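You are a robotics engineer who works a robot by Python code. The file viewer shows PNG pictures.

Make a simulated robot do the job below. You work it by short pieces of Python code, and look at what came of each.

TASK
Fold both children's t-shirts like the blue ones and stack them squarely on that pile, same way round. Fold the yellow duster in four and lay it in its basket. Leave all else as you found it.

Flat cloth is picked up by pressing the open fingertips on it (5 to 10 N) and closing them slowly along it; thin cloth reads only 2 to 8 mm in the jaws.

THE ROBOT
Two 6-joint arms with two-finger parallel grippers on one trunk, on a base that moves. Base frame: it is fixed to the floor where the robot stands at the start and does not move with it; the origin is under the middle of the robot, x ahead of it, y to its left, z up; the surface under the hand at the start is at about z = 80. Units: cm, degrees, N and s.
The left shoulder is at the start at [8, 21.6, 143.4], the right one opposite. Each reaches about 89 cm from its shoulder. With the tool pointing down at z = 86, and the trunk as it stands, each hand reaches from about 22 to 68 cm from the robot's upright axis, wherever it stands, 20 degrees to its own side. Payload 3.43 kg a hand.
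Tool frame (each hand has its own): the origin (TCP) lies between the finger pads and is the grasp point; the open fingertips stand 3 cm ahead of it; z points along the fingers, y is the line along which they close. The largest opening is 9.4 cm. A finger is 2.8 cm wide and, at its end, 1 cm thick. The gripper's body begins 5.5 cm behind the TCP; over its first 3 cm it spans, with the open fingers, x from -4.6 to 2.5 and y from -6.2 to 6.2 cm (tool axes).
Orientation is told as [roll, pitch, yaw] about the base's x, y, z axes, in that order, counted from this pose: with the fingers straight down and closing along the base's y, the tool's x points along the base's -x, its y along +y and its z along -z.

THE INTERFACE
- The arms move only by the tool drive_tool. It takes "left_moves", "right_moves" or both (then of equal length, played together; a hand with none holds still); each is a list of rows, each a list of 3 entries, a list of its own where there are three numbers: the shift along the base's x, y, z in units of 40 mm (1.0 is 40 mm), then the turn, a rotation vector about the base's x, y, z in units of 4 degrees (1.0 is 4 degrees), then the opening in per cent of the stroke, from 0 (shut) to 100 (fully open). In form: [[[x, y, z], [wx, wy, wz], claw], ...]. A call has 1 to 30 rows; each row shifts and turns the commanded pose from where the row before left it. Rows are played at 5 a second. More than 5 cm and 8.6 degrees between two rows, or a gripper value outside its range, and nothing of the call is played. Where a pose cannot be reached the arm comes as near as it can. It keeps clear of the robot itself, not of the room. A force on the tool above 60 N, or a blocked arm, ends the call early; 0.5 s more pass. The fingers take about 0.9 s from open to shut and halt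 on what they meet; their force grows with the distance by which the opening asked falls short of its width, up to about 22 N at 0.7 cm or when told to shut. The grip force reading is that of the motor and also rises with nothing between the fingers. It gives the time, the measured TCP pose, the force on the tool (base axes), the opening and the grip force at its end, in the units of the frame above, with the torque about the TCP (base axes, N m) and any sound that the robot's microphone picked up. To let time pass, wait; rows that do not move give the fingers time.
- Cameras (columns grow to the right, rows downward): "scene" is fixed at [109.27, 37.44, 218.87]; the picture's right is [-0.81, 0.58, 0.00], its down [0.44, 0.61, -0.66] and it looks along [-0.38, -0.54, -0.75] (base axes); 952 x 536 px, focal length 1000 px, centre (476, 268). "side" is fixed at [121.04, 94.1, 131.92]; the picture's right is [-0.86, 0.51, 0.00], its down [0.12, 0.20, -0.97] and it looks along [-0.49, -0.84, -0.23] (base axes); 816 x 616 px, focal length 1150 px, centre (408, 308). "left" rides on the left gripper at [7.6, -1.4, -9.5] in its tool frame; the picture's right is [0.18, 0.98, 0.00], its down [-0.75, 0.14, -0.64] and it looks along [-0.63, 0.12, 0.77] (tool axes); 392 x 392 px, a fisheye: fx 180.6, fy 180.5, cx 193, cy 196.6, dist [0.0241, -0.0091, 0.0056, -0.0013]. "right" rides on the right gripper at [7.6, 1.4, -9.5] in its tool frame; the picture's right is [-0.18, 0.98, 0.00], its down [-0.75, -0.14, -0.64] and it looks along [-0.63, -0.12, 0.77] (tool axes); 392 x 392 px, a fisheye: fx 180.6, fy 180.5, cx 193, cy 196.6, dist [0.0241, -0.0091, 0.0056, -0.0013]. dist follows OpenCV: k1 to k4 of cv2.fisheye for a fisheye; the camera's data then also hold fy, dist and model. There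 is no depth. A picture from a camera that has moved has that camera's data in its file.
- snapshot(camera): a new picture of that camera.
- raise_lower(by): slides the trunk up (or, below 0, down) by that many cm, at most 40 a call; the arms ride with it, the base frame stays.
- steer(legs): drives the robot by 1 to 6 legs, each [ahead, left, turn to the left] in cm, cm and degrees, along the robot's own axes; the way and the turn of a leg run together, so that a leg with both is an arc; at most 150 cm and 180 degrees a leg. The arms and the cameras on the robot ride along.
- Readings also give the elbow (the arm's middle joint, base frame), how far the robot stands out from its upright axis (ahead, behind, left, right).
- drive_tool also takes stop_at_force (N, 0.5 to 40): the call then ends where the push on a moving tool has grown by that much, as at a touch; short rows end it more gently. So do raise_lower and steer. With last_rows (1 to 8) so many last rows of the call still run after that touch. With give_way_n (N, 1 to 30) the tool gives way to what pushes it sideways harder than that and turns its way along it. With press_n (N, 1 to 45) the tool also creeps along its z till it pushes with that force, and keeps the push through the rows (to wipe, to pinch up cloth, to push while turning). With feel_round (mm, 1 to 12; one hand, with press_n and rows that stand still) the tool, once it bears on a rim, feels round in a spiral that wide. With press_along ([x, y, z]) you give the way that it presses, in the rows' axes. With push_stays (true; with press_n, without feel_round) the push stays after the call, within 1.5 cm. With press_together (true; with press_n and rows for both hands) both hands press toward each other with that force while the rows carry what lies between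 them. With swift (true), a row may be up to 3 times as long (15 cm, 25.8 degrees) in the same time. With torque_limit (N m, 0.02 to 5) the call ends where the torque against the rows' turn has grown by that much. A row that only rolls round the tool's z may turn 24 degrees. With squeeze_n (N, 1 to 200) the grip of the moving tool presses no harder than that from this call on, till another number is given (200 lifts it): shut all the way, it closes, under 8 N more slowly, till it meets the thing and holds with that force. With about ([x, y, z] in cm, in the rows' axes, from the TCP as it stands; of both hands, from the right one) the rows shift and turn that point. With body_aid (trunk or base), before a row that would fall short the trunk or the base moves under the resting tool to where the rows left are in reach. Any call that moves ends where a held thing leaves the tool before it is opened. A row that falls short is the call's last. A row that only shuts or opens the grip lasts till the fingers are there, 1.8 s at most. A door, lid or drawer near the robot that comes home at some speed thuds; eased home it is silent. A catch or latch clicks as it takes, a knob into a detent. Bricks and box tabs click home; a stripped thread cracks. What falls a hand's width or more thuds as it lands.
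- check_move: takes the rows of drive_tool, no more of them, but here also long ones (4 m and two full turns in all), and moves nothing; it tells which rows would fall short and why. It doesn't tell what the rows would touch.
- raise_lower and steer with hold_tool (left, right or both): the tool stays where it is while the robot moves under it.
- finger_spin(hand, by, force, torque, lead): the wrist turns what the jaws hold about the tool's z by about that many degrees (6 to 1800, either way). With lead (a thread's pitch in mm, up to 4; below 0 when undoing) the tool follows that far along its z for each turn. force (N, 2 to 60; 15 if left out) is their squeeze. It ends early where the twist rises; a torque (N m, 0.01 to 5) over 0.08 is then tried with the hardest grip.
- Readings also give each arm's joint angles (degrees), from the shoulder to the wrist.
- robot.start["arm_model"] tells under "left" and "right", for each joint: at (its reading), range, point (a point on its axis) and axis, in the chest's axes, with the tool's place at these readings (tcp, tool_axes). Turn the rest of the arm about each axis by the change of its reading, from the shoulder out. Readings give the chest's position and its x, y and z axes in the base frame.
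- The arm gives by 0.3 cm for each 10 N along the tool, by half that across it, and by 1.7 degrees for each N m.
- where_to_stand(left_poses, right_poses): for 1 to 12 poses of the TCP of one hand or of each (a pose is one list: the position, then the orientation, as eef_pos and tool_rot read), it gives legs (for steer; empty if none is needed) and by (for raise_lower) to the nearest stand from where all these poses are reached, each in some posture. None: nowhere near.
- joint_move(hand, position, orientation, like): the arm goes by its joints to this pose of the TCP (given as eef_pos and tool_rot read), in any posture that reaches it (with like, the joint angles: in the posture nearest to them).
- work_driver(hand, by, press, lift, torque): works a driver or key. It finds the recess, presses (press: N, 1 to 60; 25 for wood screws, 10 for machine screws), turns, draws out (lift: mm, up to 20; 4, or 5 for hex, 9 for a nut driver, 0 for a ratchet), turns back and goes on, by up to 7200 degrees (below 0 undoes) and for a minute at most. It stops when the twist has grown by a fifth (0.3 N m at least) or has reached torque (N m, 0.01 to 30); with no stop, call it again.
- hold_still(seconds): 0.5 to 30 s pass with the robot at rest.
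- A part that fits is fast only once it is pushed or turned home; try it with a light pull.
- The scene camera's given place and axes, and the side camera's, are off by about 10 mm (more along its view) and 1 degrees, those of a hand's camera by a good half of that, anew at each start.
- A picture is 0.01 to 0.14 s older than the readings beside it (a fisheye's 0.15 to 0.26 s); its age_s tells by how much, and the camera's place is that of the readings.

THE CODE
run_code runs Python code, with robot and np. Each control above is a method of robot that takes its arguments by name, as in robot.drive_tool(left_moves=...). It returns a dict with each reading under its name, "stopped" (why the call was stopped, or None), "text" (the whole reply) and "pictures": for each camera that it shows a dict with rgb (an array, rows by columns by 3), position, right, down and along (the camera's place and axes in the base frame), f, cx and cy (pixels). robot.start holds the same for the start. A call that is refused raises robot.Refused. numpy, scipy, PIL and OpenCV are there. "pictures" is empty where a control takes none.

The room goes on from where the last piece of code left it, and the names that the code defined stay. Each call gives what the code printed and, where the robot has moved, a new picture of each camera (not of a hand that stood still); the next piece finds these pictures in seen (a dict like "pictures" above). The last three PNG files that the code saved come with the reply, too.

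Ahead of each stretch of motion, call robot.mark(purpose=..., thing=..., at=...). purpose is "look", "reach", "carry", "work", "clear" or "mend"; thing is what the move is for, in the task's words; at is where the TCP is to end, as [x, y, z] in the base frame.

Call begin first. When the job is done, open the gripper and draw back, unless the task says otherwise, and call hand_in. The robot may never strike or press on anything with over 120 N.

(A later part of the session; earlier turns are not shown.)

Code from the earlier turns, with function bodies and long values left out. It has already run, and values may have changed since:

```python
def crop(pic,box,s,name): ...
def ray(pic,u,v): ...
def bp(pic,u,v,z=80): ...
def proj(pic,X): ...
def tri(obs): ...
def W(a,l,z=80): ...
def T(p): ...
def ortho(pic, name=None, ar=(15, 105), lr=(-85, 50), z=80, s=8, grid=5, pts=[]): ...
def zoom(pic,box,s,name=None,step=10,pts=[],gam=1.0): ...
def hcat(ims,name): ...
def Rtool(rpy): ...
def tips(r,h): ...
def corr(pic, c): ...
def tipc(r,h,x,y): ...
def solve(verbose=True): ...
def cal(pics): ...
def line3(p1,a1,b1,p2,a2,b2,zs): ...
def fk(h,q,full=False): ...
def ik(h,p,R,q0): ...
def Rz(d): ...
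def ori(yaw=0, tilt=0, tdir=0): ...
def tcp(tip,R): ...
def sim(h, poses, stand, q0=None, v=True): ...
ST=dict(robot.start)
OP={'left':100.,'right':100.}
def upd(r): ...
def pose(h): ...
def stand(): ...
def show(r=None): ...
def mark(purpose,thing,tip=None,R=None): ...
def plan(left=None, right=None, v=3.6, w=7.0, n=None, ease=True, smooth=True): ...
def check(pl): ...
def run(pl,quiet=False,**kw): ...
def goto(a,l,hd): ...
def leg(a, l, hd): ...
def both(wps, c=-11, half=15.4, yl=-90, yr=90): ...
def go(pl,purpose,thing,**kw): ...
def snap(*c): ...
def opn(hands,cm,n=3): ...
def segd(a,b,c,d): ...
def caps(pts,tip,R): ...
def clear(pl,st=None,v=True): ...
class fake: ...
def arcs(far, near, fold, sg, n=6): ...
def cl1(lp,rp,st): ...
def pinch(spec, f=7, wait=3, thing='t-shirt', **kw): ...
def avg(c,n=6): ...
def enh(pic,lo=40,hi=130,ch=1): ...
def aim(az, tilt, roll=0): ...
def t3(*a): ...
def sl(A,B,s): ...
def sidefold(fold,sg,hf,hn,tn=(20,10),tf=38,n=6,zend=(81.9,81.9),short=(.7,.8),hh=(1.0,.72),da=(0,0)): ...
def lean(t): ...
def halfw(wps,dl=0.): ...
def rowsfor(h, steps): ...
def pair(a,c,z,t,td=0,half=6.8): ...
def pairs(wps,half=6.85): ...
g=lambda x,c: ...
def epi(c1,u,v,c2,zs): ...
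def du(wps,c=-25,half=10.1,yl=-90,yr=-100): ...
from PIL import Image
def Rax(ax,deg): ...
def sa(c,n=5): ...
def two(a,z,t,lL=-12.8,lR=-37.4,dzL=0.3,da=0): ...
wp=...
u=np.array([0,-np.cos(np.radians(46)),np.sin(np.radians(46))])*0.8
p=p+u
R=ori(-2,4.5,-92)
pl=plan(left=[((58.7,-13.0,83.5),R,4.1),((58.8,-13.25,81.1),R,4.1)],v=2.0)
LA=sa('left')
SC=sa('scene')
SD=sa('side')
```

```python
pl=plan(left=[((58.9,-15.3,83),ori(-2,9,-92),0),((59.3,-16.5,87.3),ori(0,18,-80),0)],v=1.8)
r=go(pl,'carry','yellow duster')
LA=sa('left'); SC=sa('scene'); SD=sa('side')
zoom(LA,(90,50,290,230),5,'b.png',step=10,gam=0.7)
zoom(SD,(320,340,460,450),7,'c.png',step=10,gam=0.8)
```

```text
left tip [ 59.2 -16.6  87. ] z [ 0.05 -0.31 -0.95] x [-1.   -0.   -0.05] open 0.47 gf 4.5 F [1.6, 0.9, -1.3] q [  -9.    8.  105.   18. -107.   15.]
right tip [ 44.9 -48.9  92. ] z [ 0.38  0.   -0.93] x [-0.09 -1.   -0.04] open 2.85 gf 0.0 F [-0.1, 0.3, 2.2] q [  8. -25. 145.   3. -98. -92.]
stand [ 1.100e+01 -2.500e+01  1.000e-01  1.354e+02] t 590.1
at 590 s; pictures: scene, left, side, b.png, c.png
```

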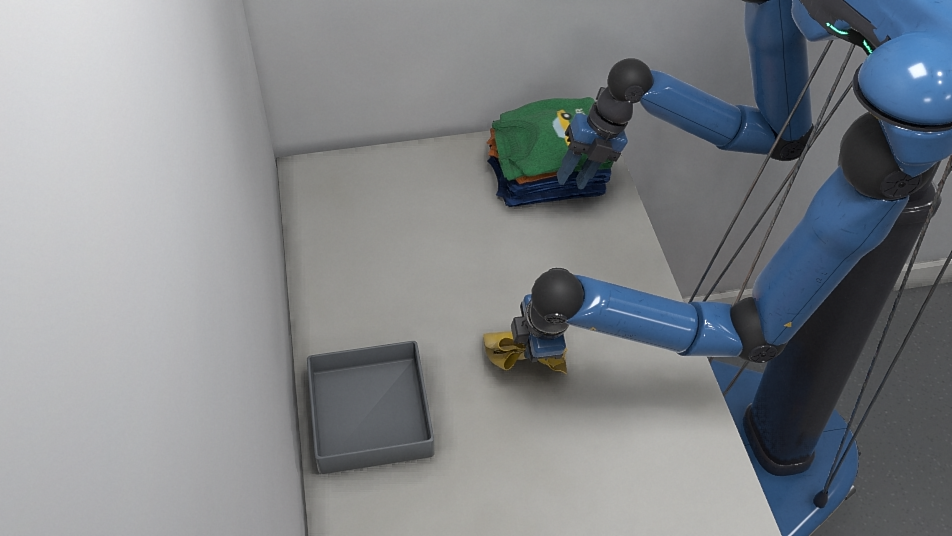

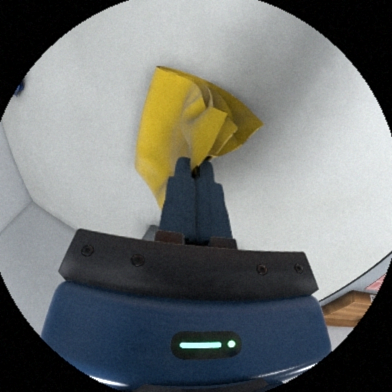

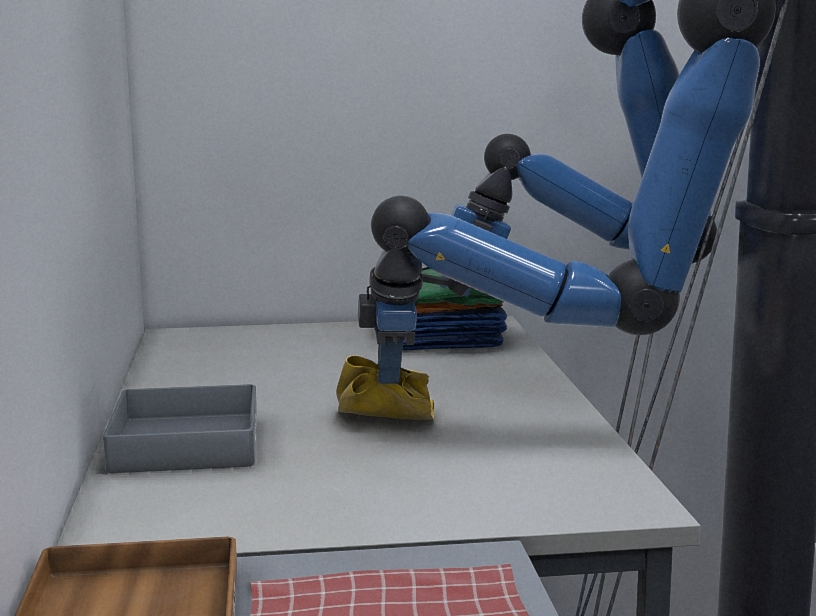

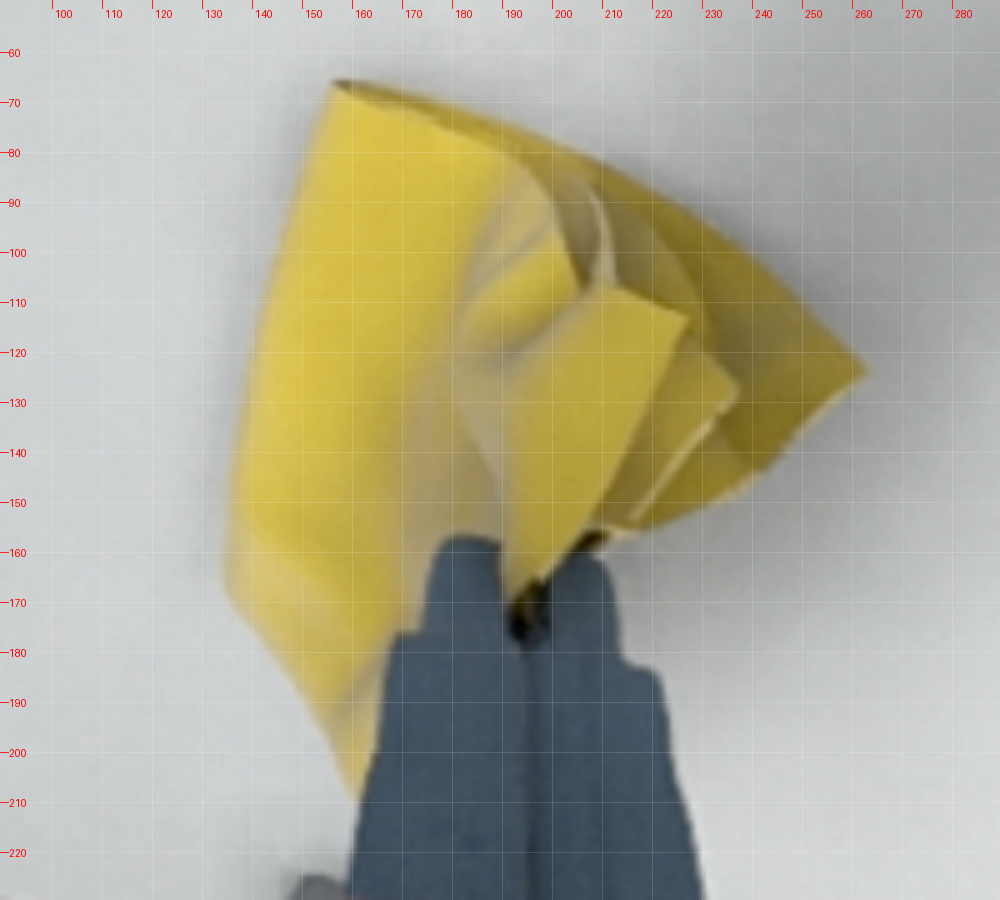

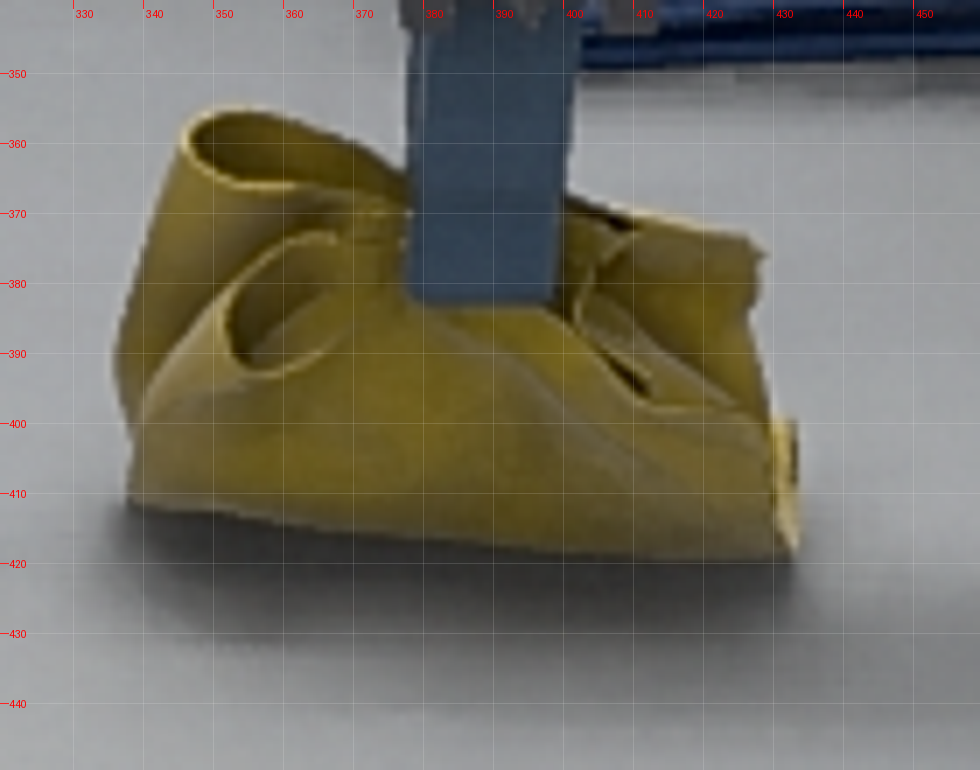

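```python
RA=sa('right'); 
zoom(SC,(470,310,590,390),8,'a.png',step=5,gam=0.8)
print(pose('left')[0])
print('bottom corner', t3((LA,263,124),(SD,432,418)), t3((LA,263,124),(SC,566,372)), t3((LA,263,124),(SD,428,400)))
print('crease near', t3((LA,156,67),(SD,433,400)))
im=RA['rgb']; zoom(RA,(170,190,240,250),12,'b.png',step=5,gam=0.8)
print(OP, ST['left_opening'], ST['left_grasp_force'])
```

```text
[ 59.18341114 -16.55928616  87.04726983]
bottom corner (array([ 54.2, -12.2,  82.6]), ([array([ 3.2, -5.4]), array([-4. , -0.9])],)) (array([ 54.2, -12.5,  84.9]), ([array([ 0.2, -0.2]), array([-0.1, -0.1])],)) (array([ 54.2, -12.6,  84.9]), ([array([ 0.3, -0.5]), array([-0.3, -0. ])],))
crease near (array([ 52. , -23.6,  81.3]), ([array([ 0.3, -0.8]), array([-0.5, -0.1])],))
{'left': 0.0, 'right': 31.914893617021274} 0.47 4.5
at 590 s; pictures: a.png, b.png
```

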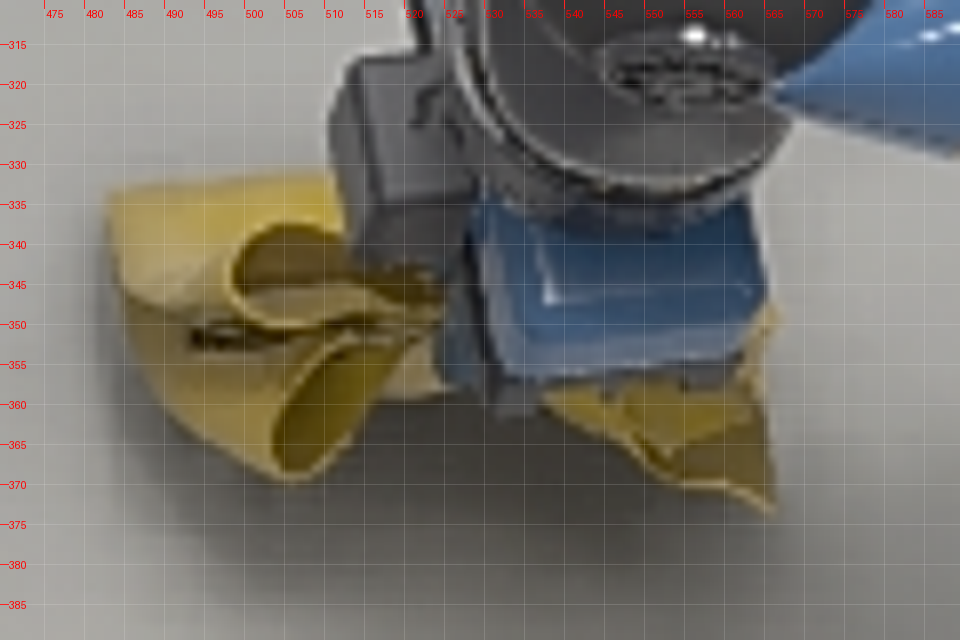

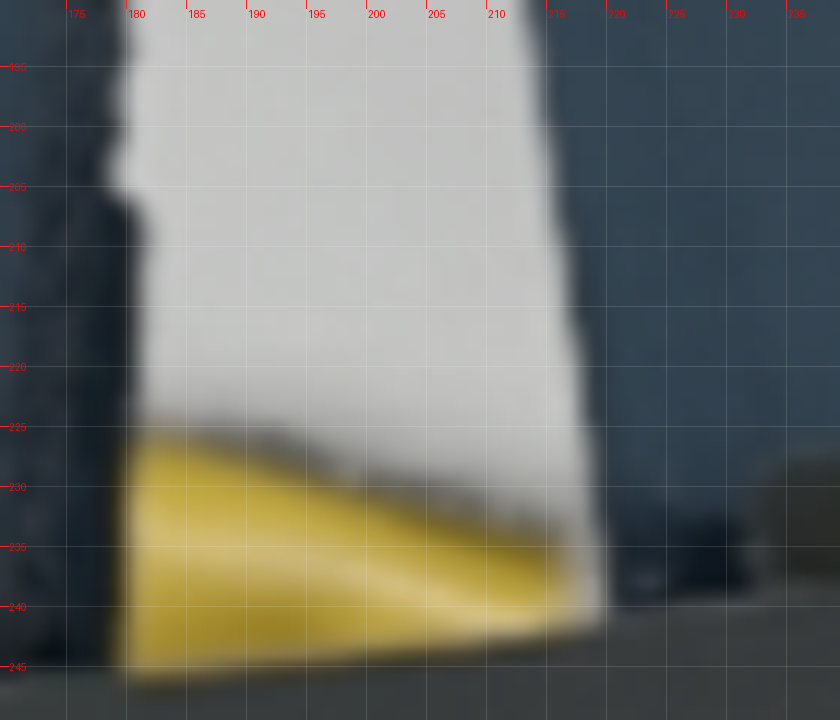

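```python
wp=[((60.3,-17.3,92),ori(8,23,-62),0),((63.5,-17,97.5),ori(32,27,-40),0),((71,-15.5,100.8),ori(64,31,-16),0),((80,-14,101),ori(86,33,-2),0),((87.5,-13.5,99),ori(90,34,0),0),((89.5,-13.5,96.5),ori(90,34,0),0)]
pl=plan(left=wp,v=2.8,w=6)
print(check(pl)); print(clear(pl))
r=go(pl,'carry','yellow duster')
LA=sa('left'); SC=sa('scene'); SD=sa('side')
Image.fromarray(LA['rgb']).resize((980,980),Image.LANCZOS).save('b.png')
zoom(SD,(90,250,290,480),4,'c.png',step=10,gam=0.8)
zoom(SC,(290,300,470,480),5,'a.png',step=10,gam=0.8)
```

```text
21 rows: every row is in reach
None
clear [28, 28, 28, 28, 27, 27, 26, 26, 26, 26, 26, 26, 27, 28, 29, 31, 31, 32, 32, 32, 32, 32]
left err max 0.0 dq max [1. 3. 8. 2. 5. 6.] end q [-10.  42.  65.  -6. -73. 100.]
right err max 0.0 dq max [0. 0. 0. 0. 0. 0.] end q [  8. -25. 145.   3. -98. -91.]
25.69845245583351
left tip [ 89.5 -13.5  96.5] z [ 0.56  0.   -0.83] x [-0. -1. -0.] open 0.47 gf 4.5 F [0.2, 0.9, 1.4] q [-10.  41.  65.  -6. -73. 100.]
right tip [ 44.9 -48.9  92. ] z [ 0.38  0.   -0.93] x [-0.09 -1.   -0.04] open 2.85 gf 0.1 F [-0.2, 0.4, 2.1] q [  8. -25. 145.   3. -98. -92.]
stand [ 1.100e+01 -2.500e+01  1.000e-01  1.354e+02] t 594.8
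at 595 s; pictures: scene, left, side, b.png, c.png, a.png
```

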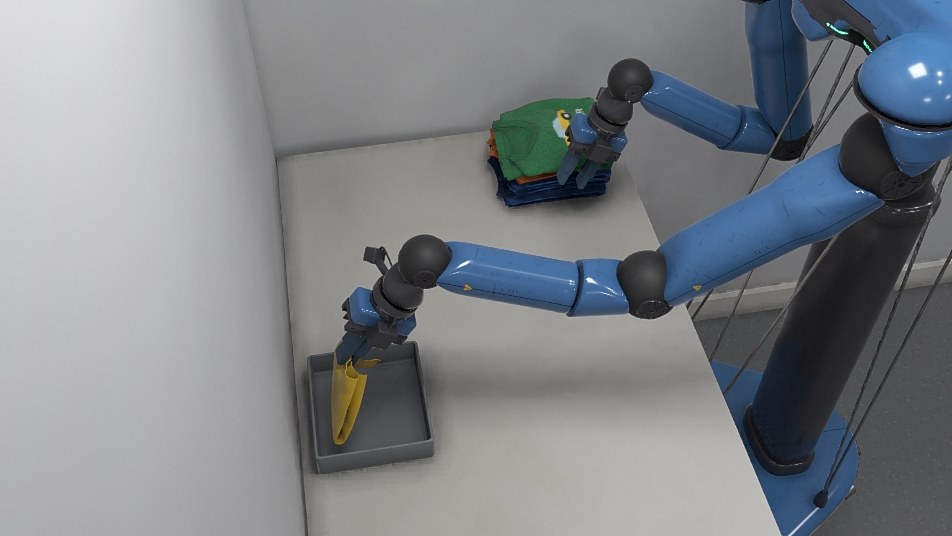

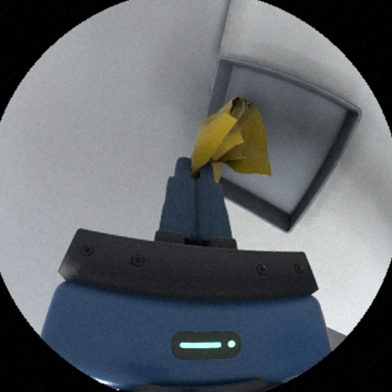

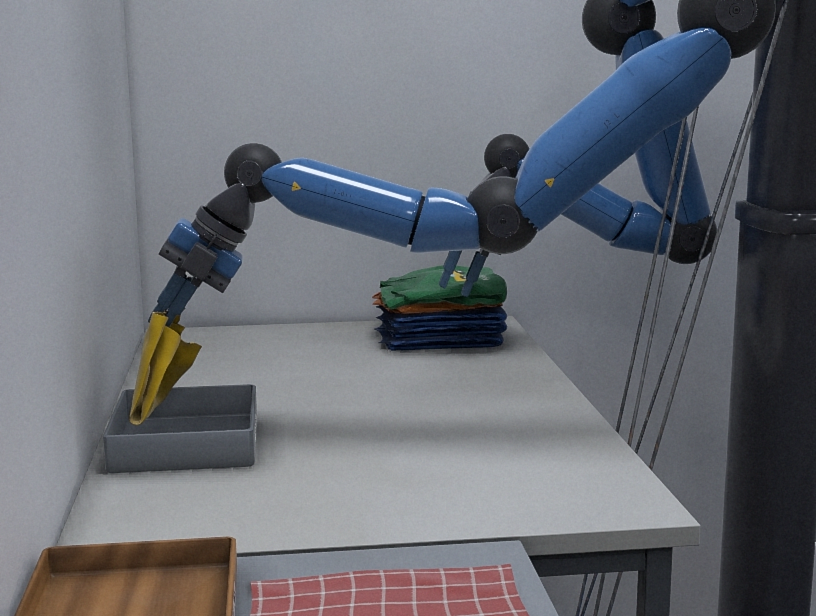

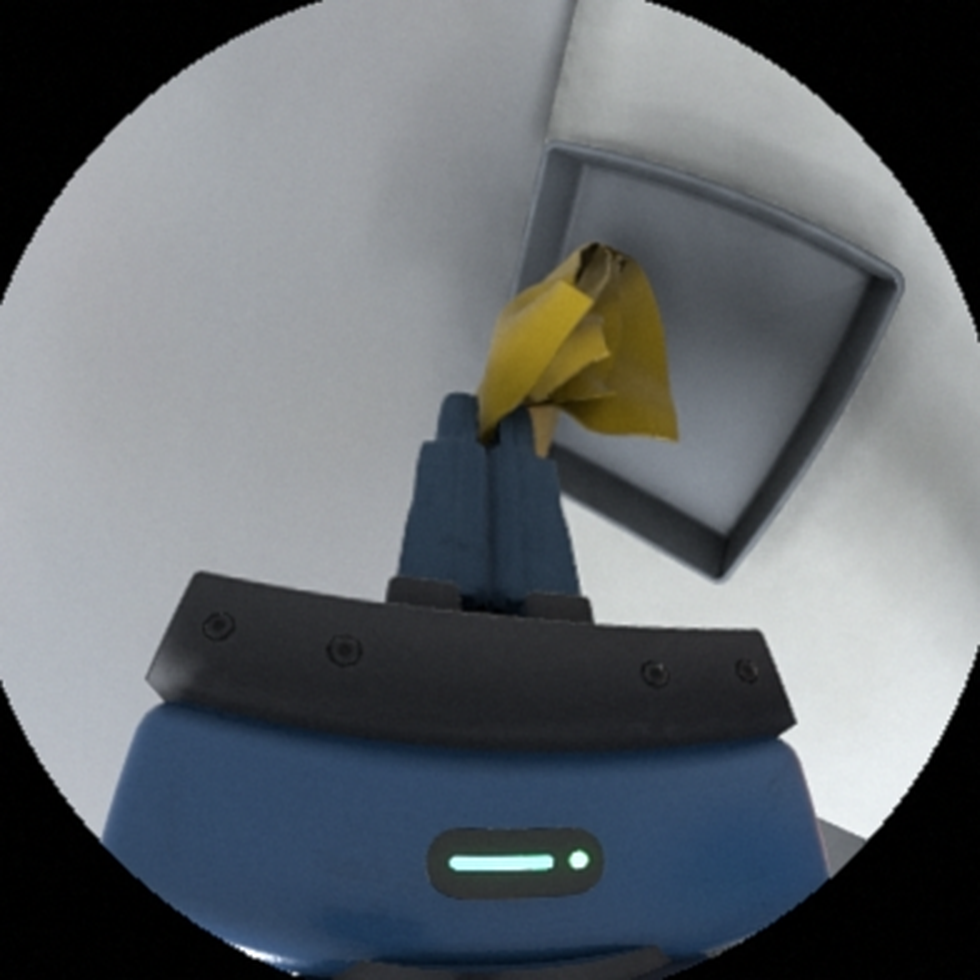

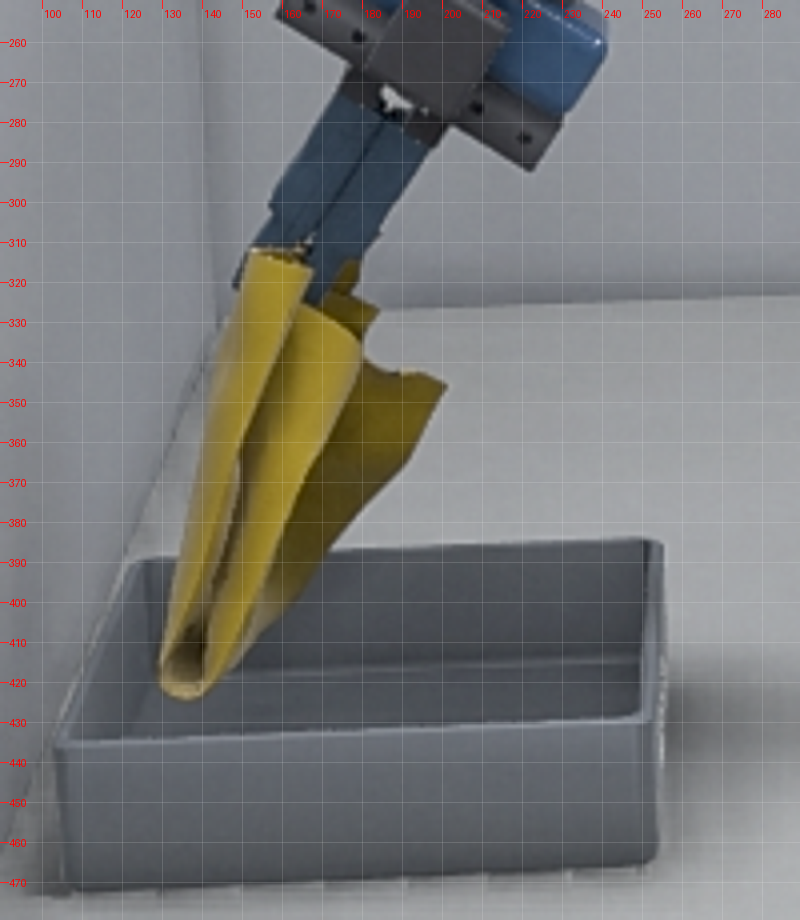

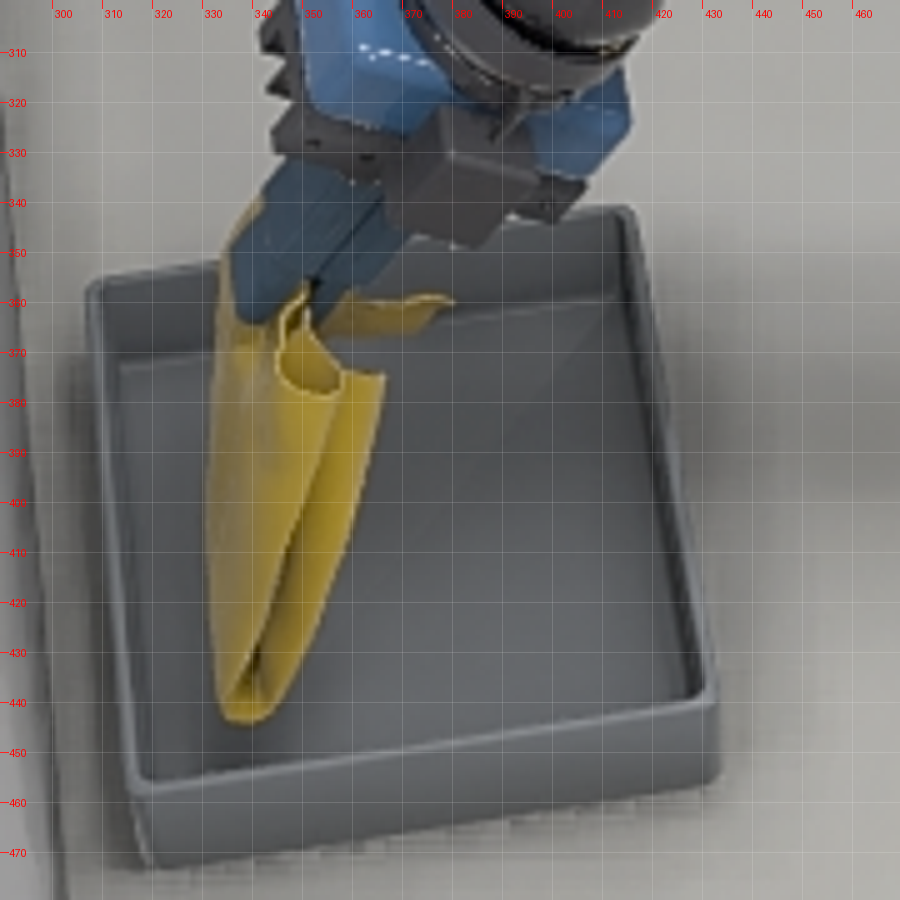

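```python
wp=[((90.0,-13.5,93.8),ori(90,34,0),0),((88.8,-13.5,91.3),ori(90,35,0),0),((85.6,-13.5,89.2),ori(90,33,0),0),((83.2,-13.5,86.3),ori(90,27,0),0)]
pl=plan(left=wp,v=1.8,w=5)
print(check(pl))
r=go(pl,'carry','yellow duster')
LA=sa('left'); SC=sa('scene'); SD=sa('side')
Image.fromarray(LA['rgb']).resize((980,980),Image.LANCZOS).save('b.png')
zoom(SD,(90,300,290,480),5,'c.png',step=10,gam=0.8)
zoom(SC,(290,300,470,480),5,'a.png',step=10,gam=0.8)
```

```text
9 rows: every row is in reach
None
left tip [ 83.1 -13.5  86.2] z [ 0.45 -0.   -0.89] x [-0. -1.  0.] open 0.47 gf 4.8 F [2.3, -0.1, 0.1] q [-11.  32.  65.  -5. -71. 101.]
right tip [ 44.9 -48.9  92. ] z [ 0.38  0.   -0.93] x [-0.09 -1.   -0.04] open 2.85 gf 0.0 F [0.0, 0.5, 2.0] q [  8. -25. 145.   3. -98. -92.]
stand [ 1.100e+01 -2.500e+01  1.000e-01  1.354e+02] t 597.2
at 597 s; pictures: scene, left, side, b.png, c.png, a.png
```

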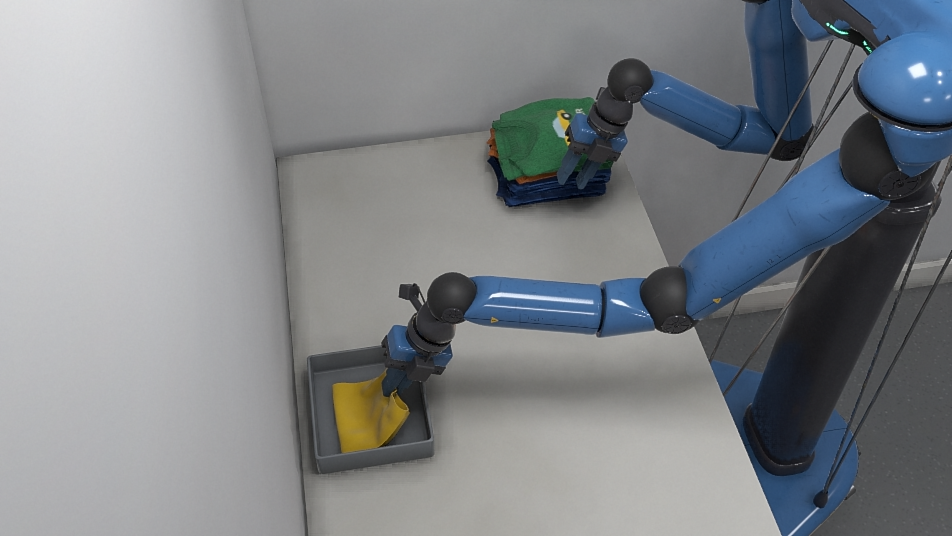

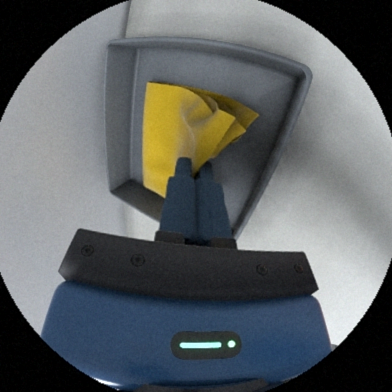

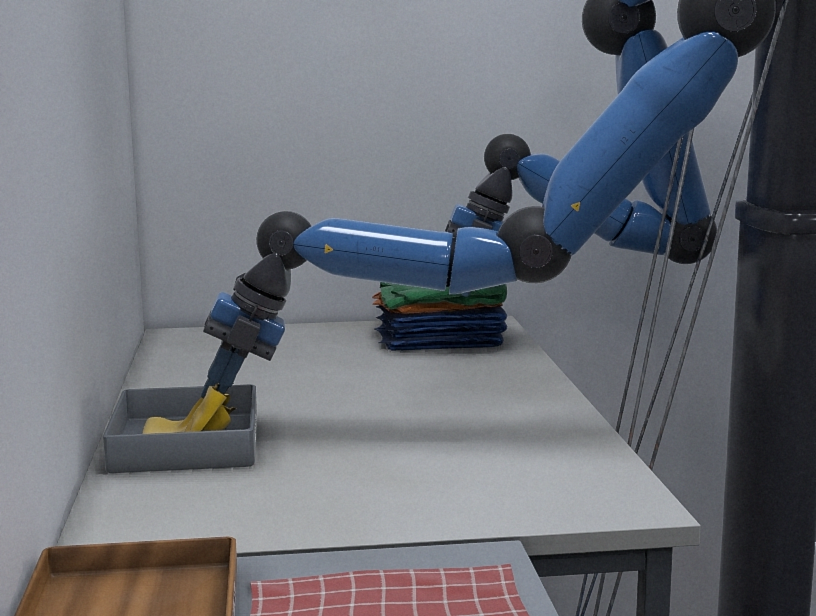

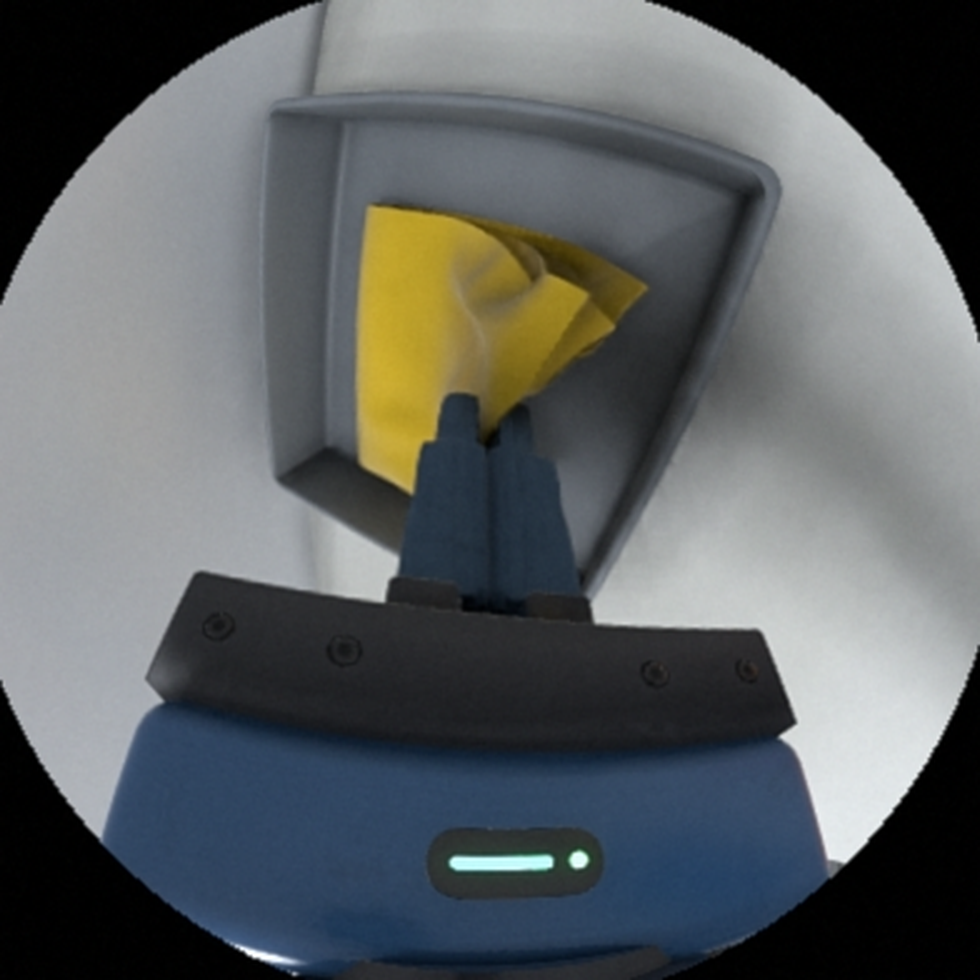

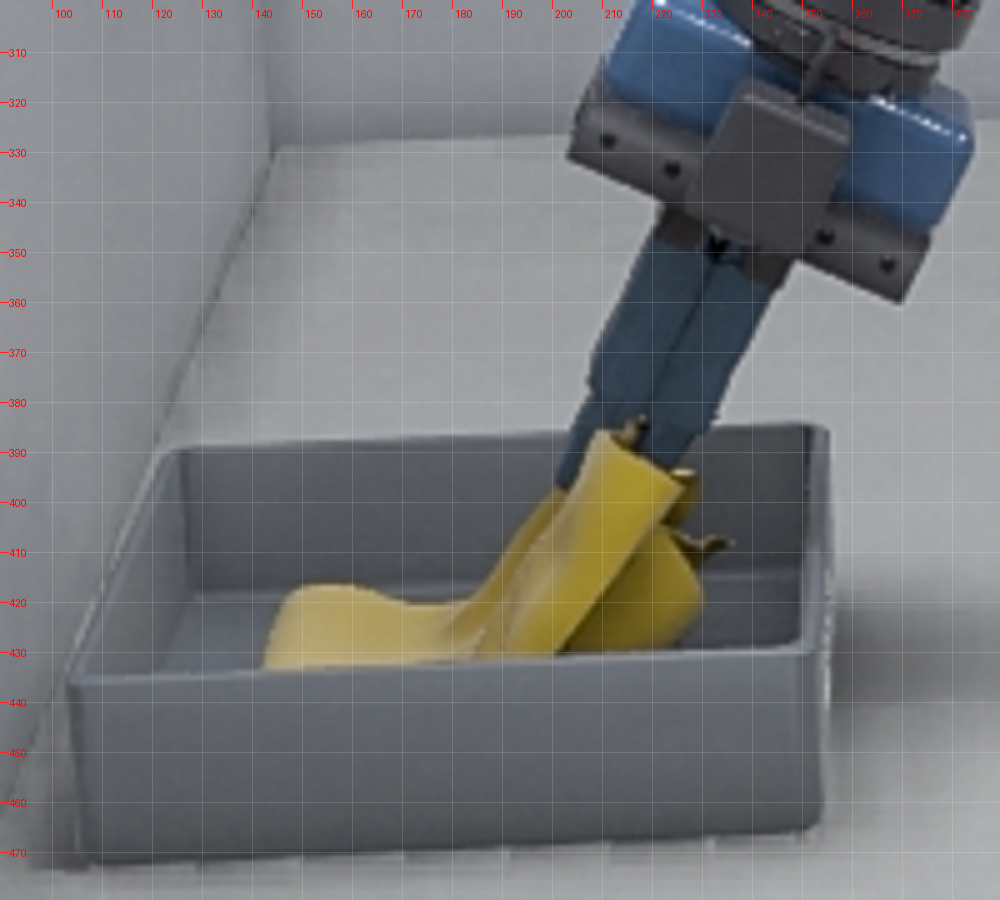

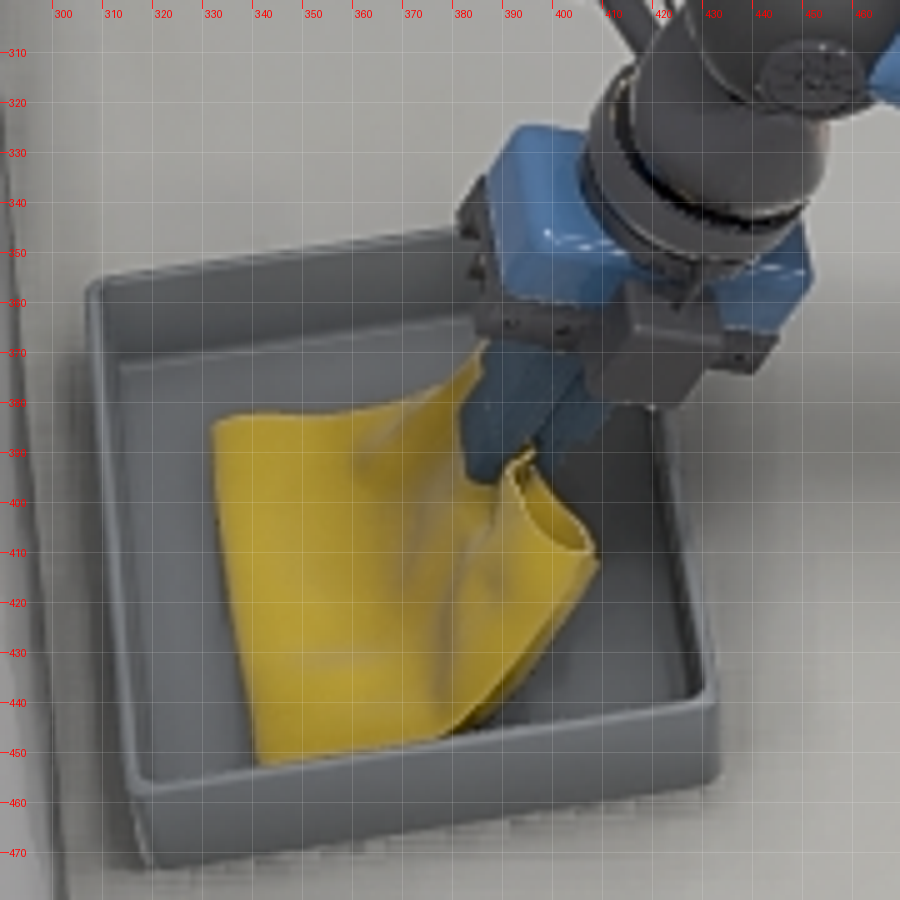

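```python
wp=[((82.7,-13.5,84.2),ori(90,23,0),0),((82.8,-13.5,82.0),ori(90,19,0),0)]
pl=plan(left=wp,v=1.2,w=4)
r=go(pl,'carry','yellow duster')
LA=sa('left'); SC=sa('scene'); SD=sa('side')
Image.fromarray(LA['rgb']).resize((980,980),Image.LANCZOS).save('b.png')
zoom(SD,(90,300,290,480),5,'c.png',step=10,gam=0.8)
zoom(SC,(290,300,470,480),5,'a.png',step=10,gam=0.8)
```

```text
left tip [ 82.8 -13.4  82. ] z [ 0.32  0.01 -0.95] x [ 0.01 -1.   -0.  ] open 0.47 gf 4.6 F [0.0, 0.4, -0.4] q [-10.  39.  48.  -4. -69. 101.]
right tip [ 44.9 -48.9  92. ] z [ 0.38  0.   -0.93] x [-0.09 -1.   -0.04] open 2.85 gf 0.0 F [-0.2, 0.5, 2.1] q [  8. -25. 145.   3. -98. -92.]
stand [ 1.100e+01 -2.500e+01  1.000e-01  1.354e+02] t 598.8
at 599 s; pictures: scene, left, side, b.png, c.png, a.png
```

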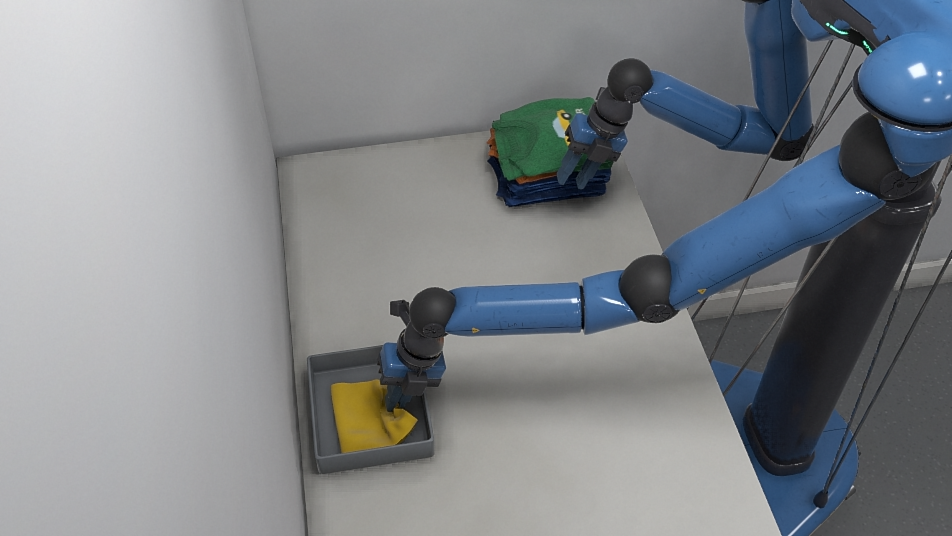

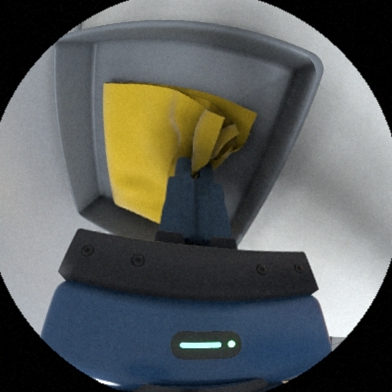

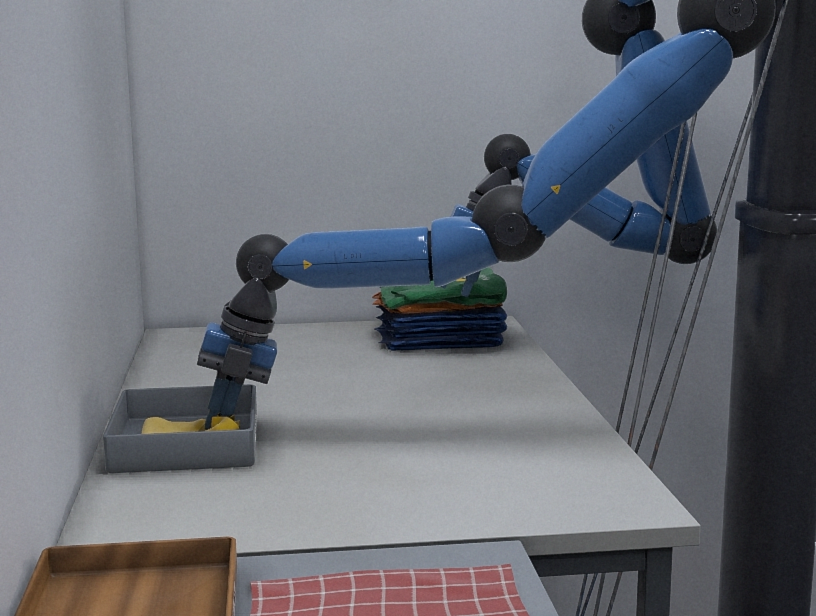

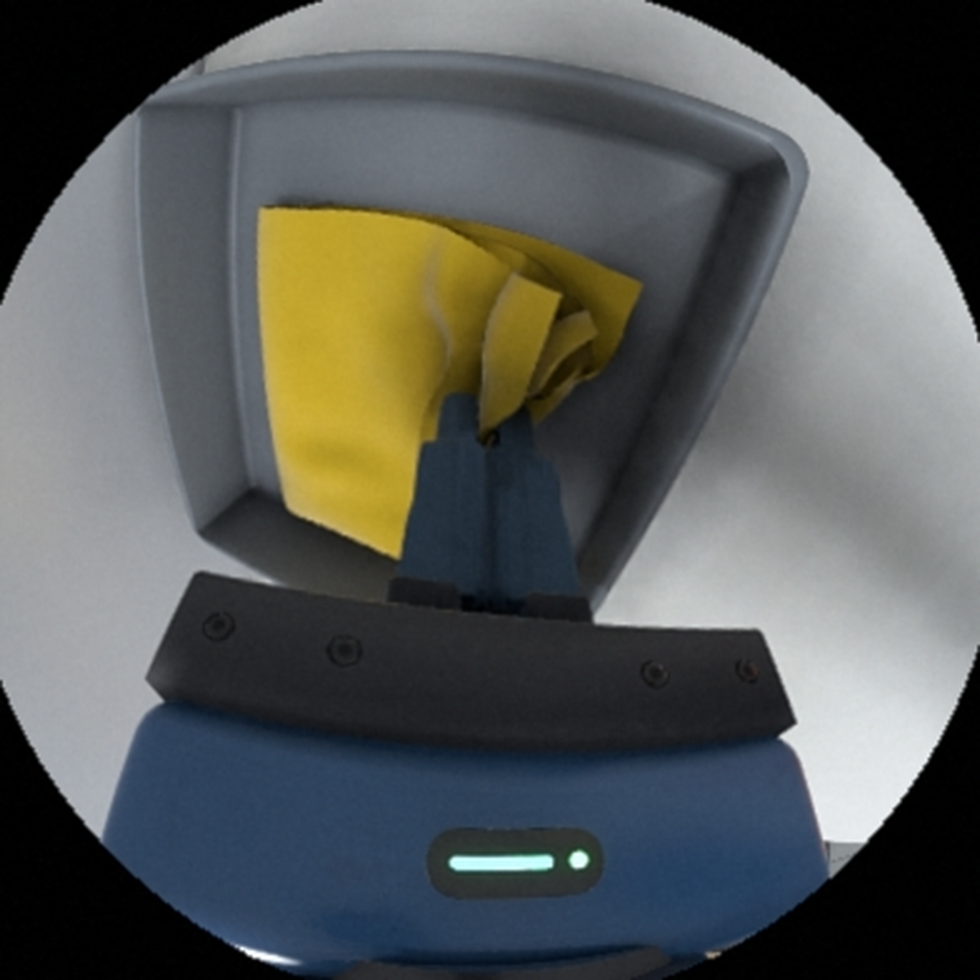

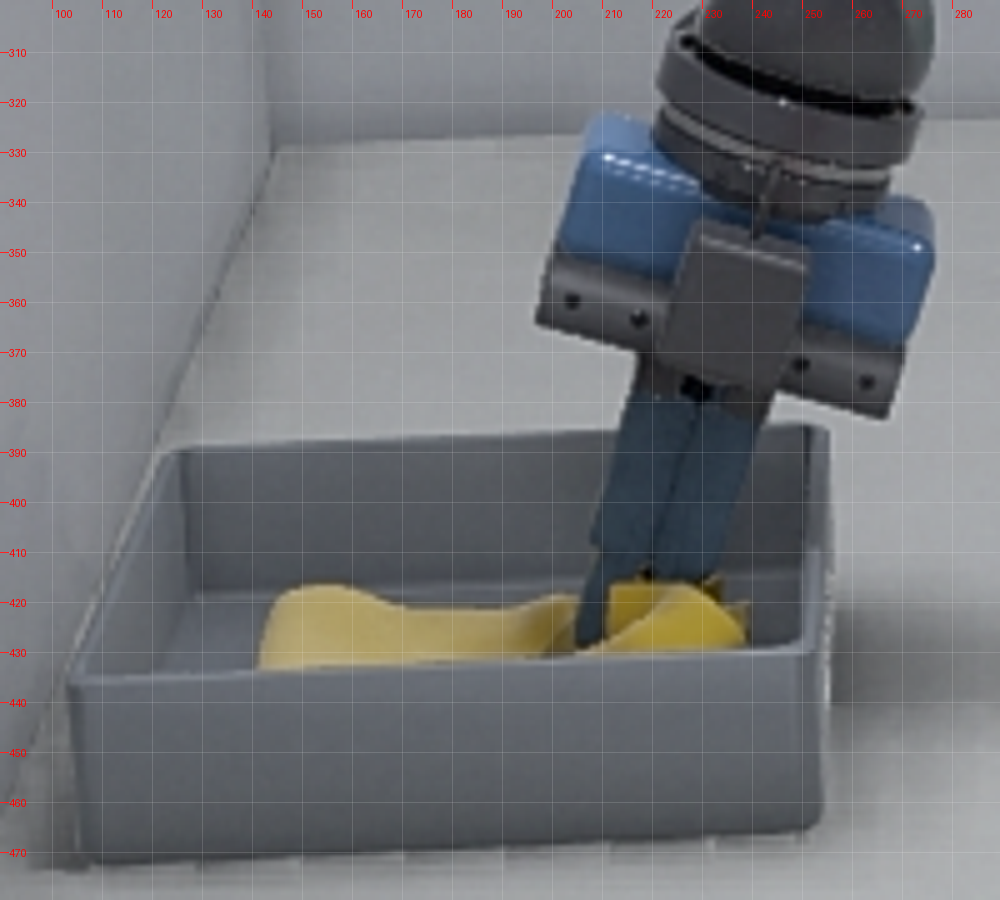

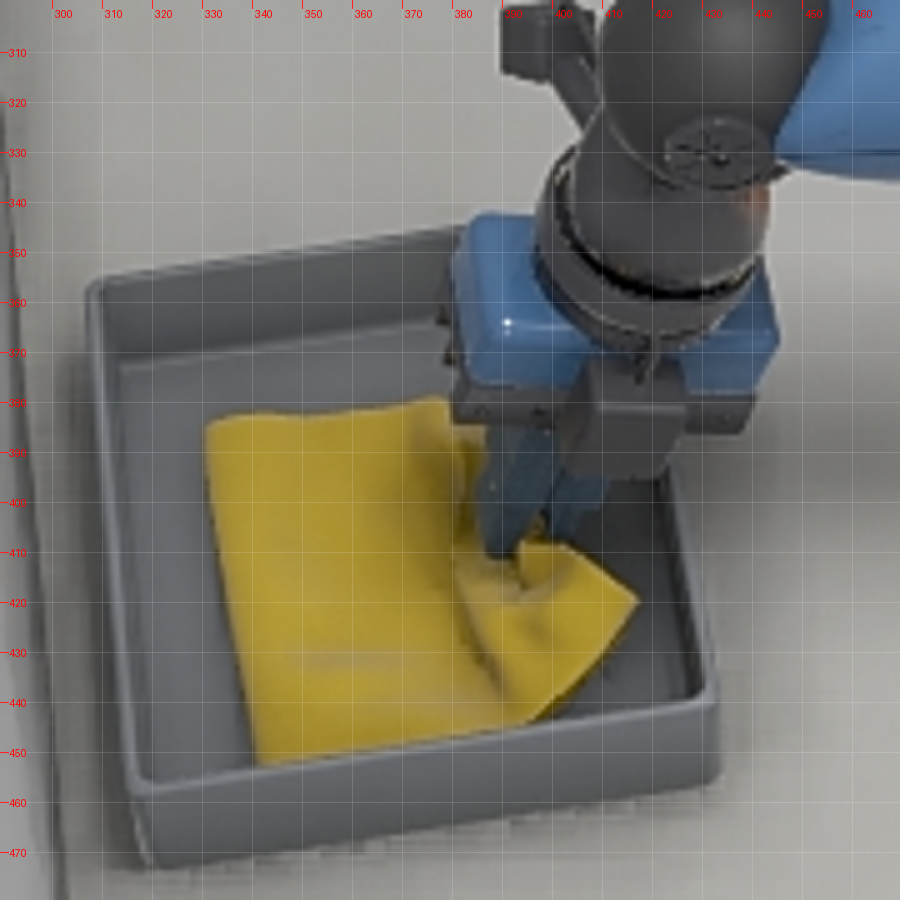

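```python
for nm,(u,v),z in [('crease R',(258,207),81.3),('crease L',(287,510),81.5),('floor far R',(243,110),80.4),('floor far L',(250,488),80.4),('floor near R',(733,182),80.4),('floor near mid',(655,370),80.4),('bottom corner',(642,284),80.8),('rim near R',(790,165),86),('rim far R',(143,103),86)]:
    print(nm, np.round(T(bp(LA,u/2.5,v/2.5,z)),1))
print(t3((LA,258/2.5,207/2.5),(SC,331,384.5)), t3((LA,243/2.5,110/2.5),(SC,312,372)))
```

```text
crease R [ 92.5 -19.1  81.3]
crease L [91.6 -5.3 81.5]
floor far R [ 94.6 -22.9  80.4]
floor far L [95.3 -4.3 80.4]
floor near R [ 78.  -22.8  80.4]
floor near mid [ 78.3 -16.7  80.4]
bottom corner [ 79.5 -19.1  80.8]
rim near R [ 78.1 -22.7  86. ]
rim far R [ 92.8 -22.8  86. ]
(array([ 92.1, -19.3,  81.8]), ([array([-0.9, -0.8]), array([0.5, 0.5])],)) (array([ 95. , -23.2,  80.4]), ([array([-2.3, -2.5]), array([1.2, 1.8])],))
at 599 s; pictures: none, as the robot has not moved
```

```python
R=ori(90,20,0)
pl=plan(left=[((82.3,-13.45,83.6),R,0)],n=2)
r=go(pl,'carry','yellow duster',quiet=True)
pl=plan(left=[((82.4,-13.45,84.1),R,2.8)],n=3)
r=go(pl,'clear','yellow duster',quiet=True)
pl=plan(left=[((81.9,-13.45,86.5),R,3.0),((80.8,-13.3,90),ori(90,21,0),3.4),((79,-13,94.5),ori(90,22,0),4.0)],v=2.0)
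r=go(pl,'clear','yellow duster')
LA=sa('left'); SC=sa('scene'); SD=sa('side')
Image.fromarray(LA['rgb']).resize((980,980),Image.LANCZOS).save('b.png')
zoom(SD,(90,300,290,480),5,'c.png',step=10,gam=0.8)
zoom(SC,(290,300,470,480),5,'a.png',step=10,gam=0.8)
```

```text
left tip [ 79.  -13.   94.5] z [ 0.38 -0.   -0.93] x [ 0. -1.  0.] open 3.97 gf 0.1 F [1.3, -0.2, -0.8] q [-11.  31.  84.  -4. -93. 100.]
right tip [ 44.9 -49.   92. ] z [ 0.38  0.   -0.93] x [-0.09 -1.   -0.04] open 2.85 gf 0.1 F [0.0, 0.5, 2.1] q [  8. -25. 145.   3. -98. -92.]
stand [ 1.100e+01 -2.500e+01  1.000e-01  1.354e+02] t 602.6
at 603 s; pictures: scene, left, side, b.png, c.png, a.png
```

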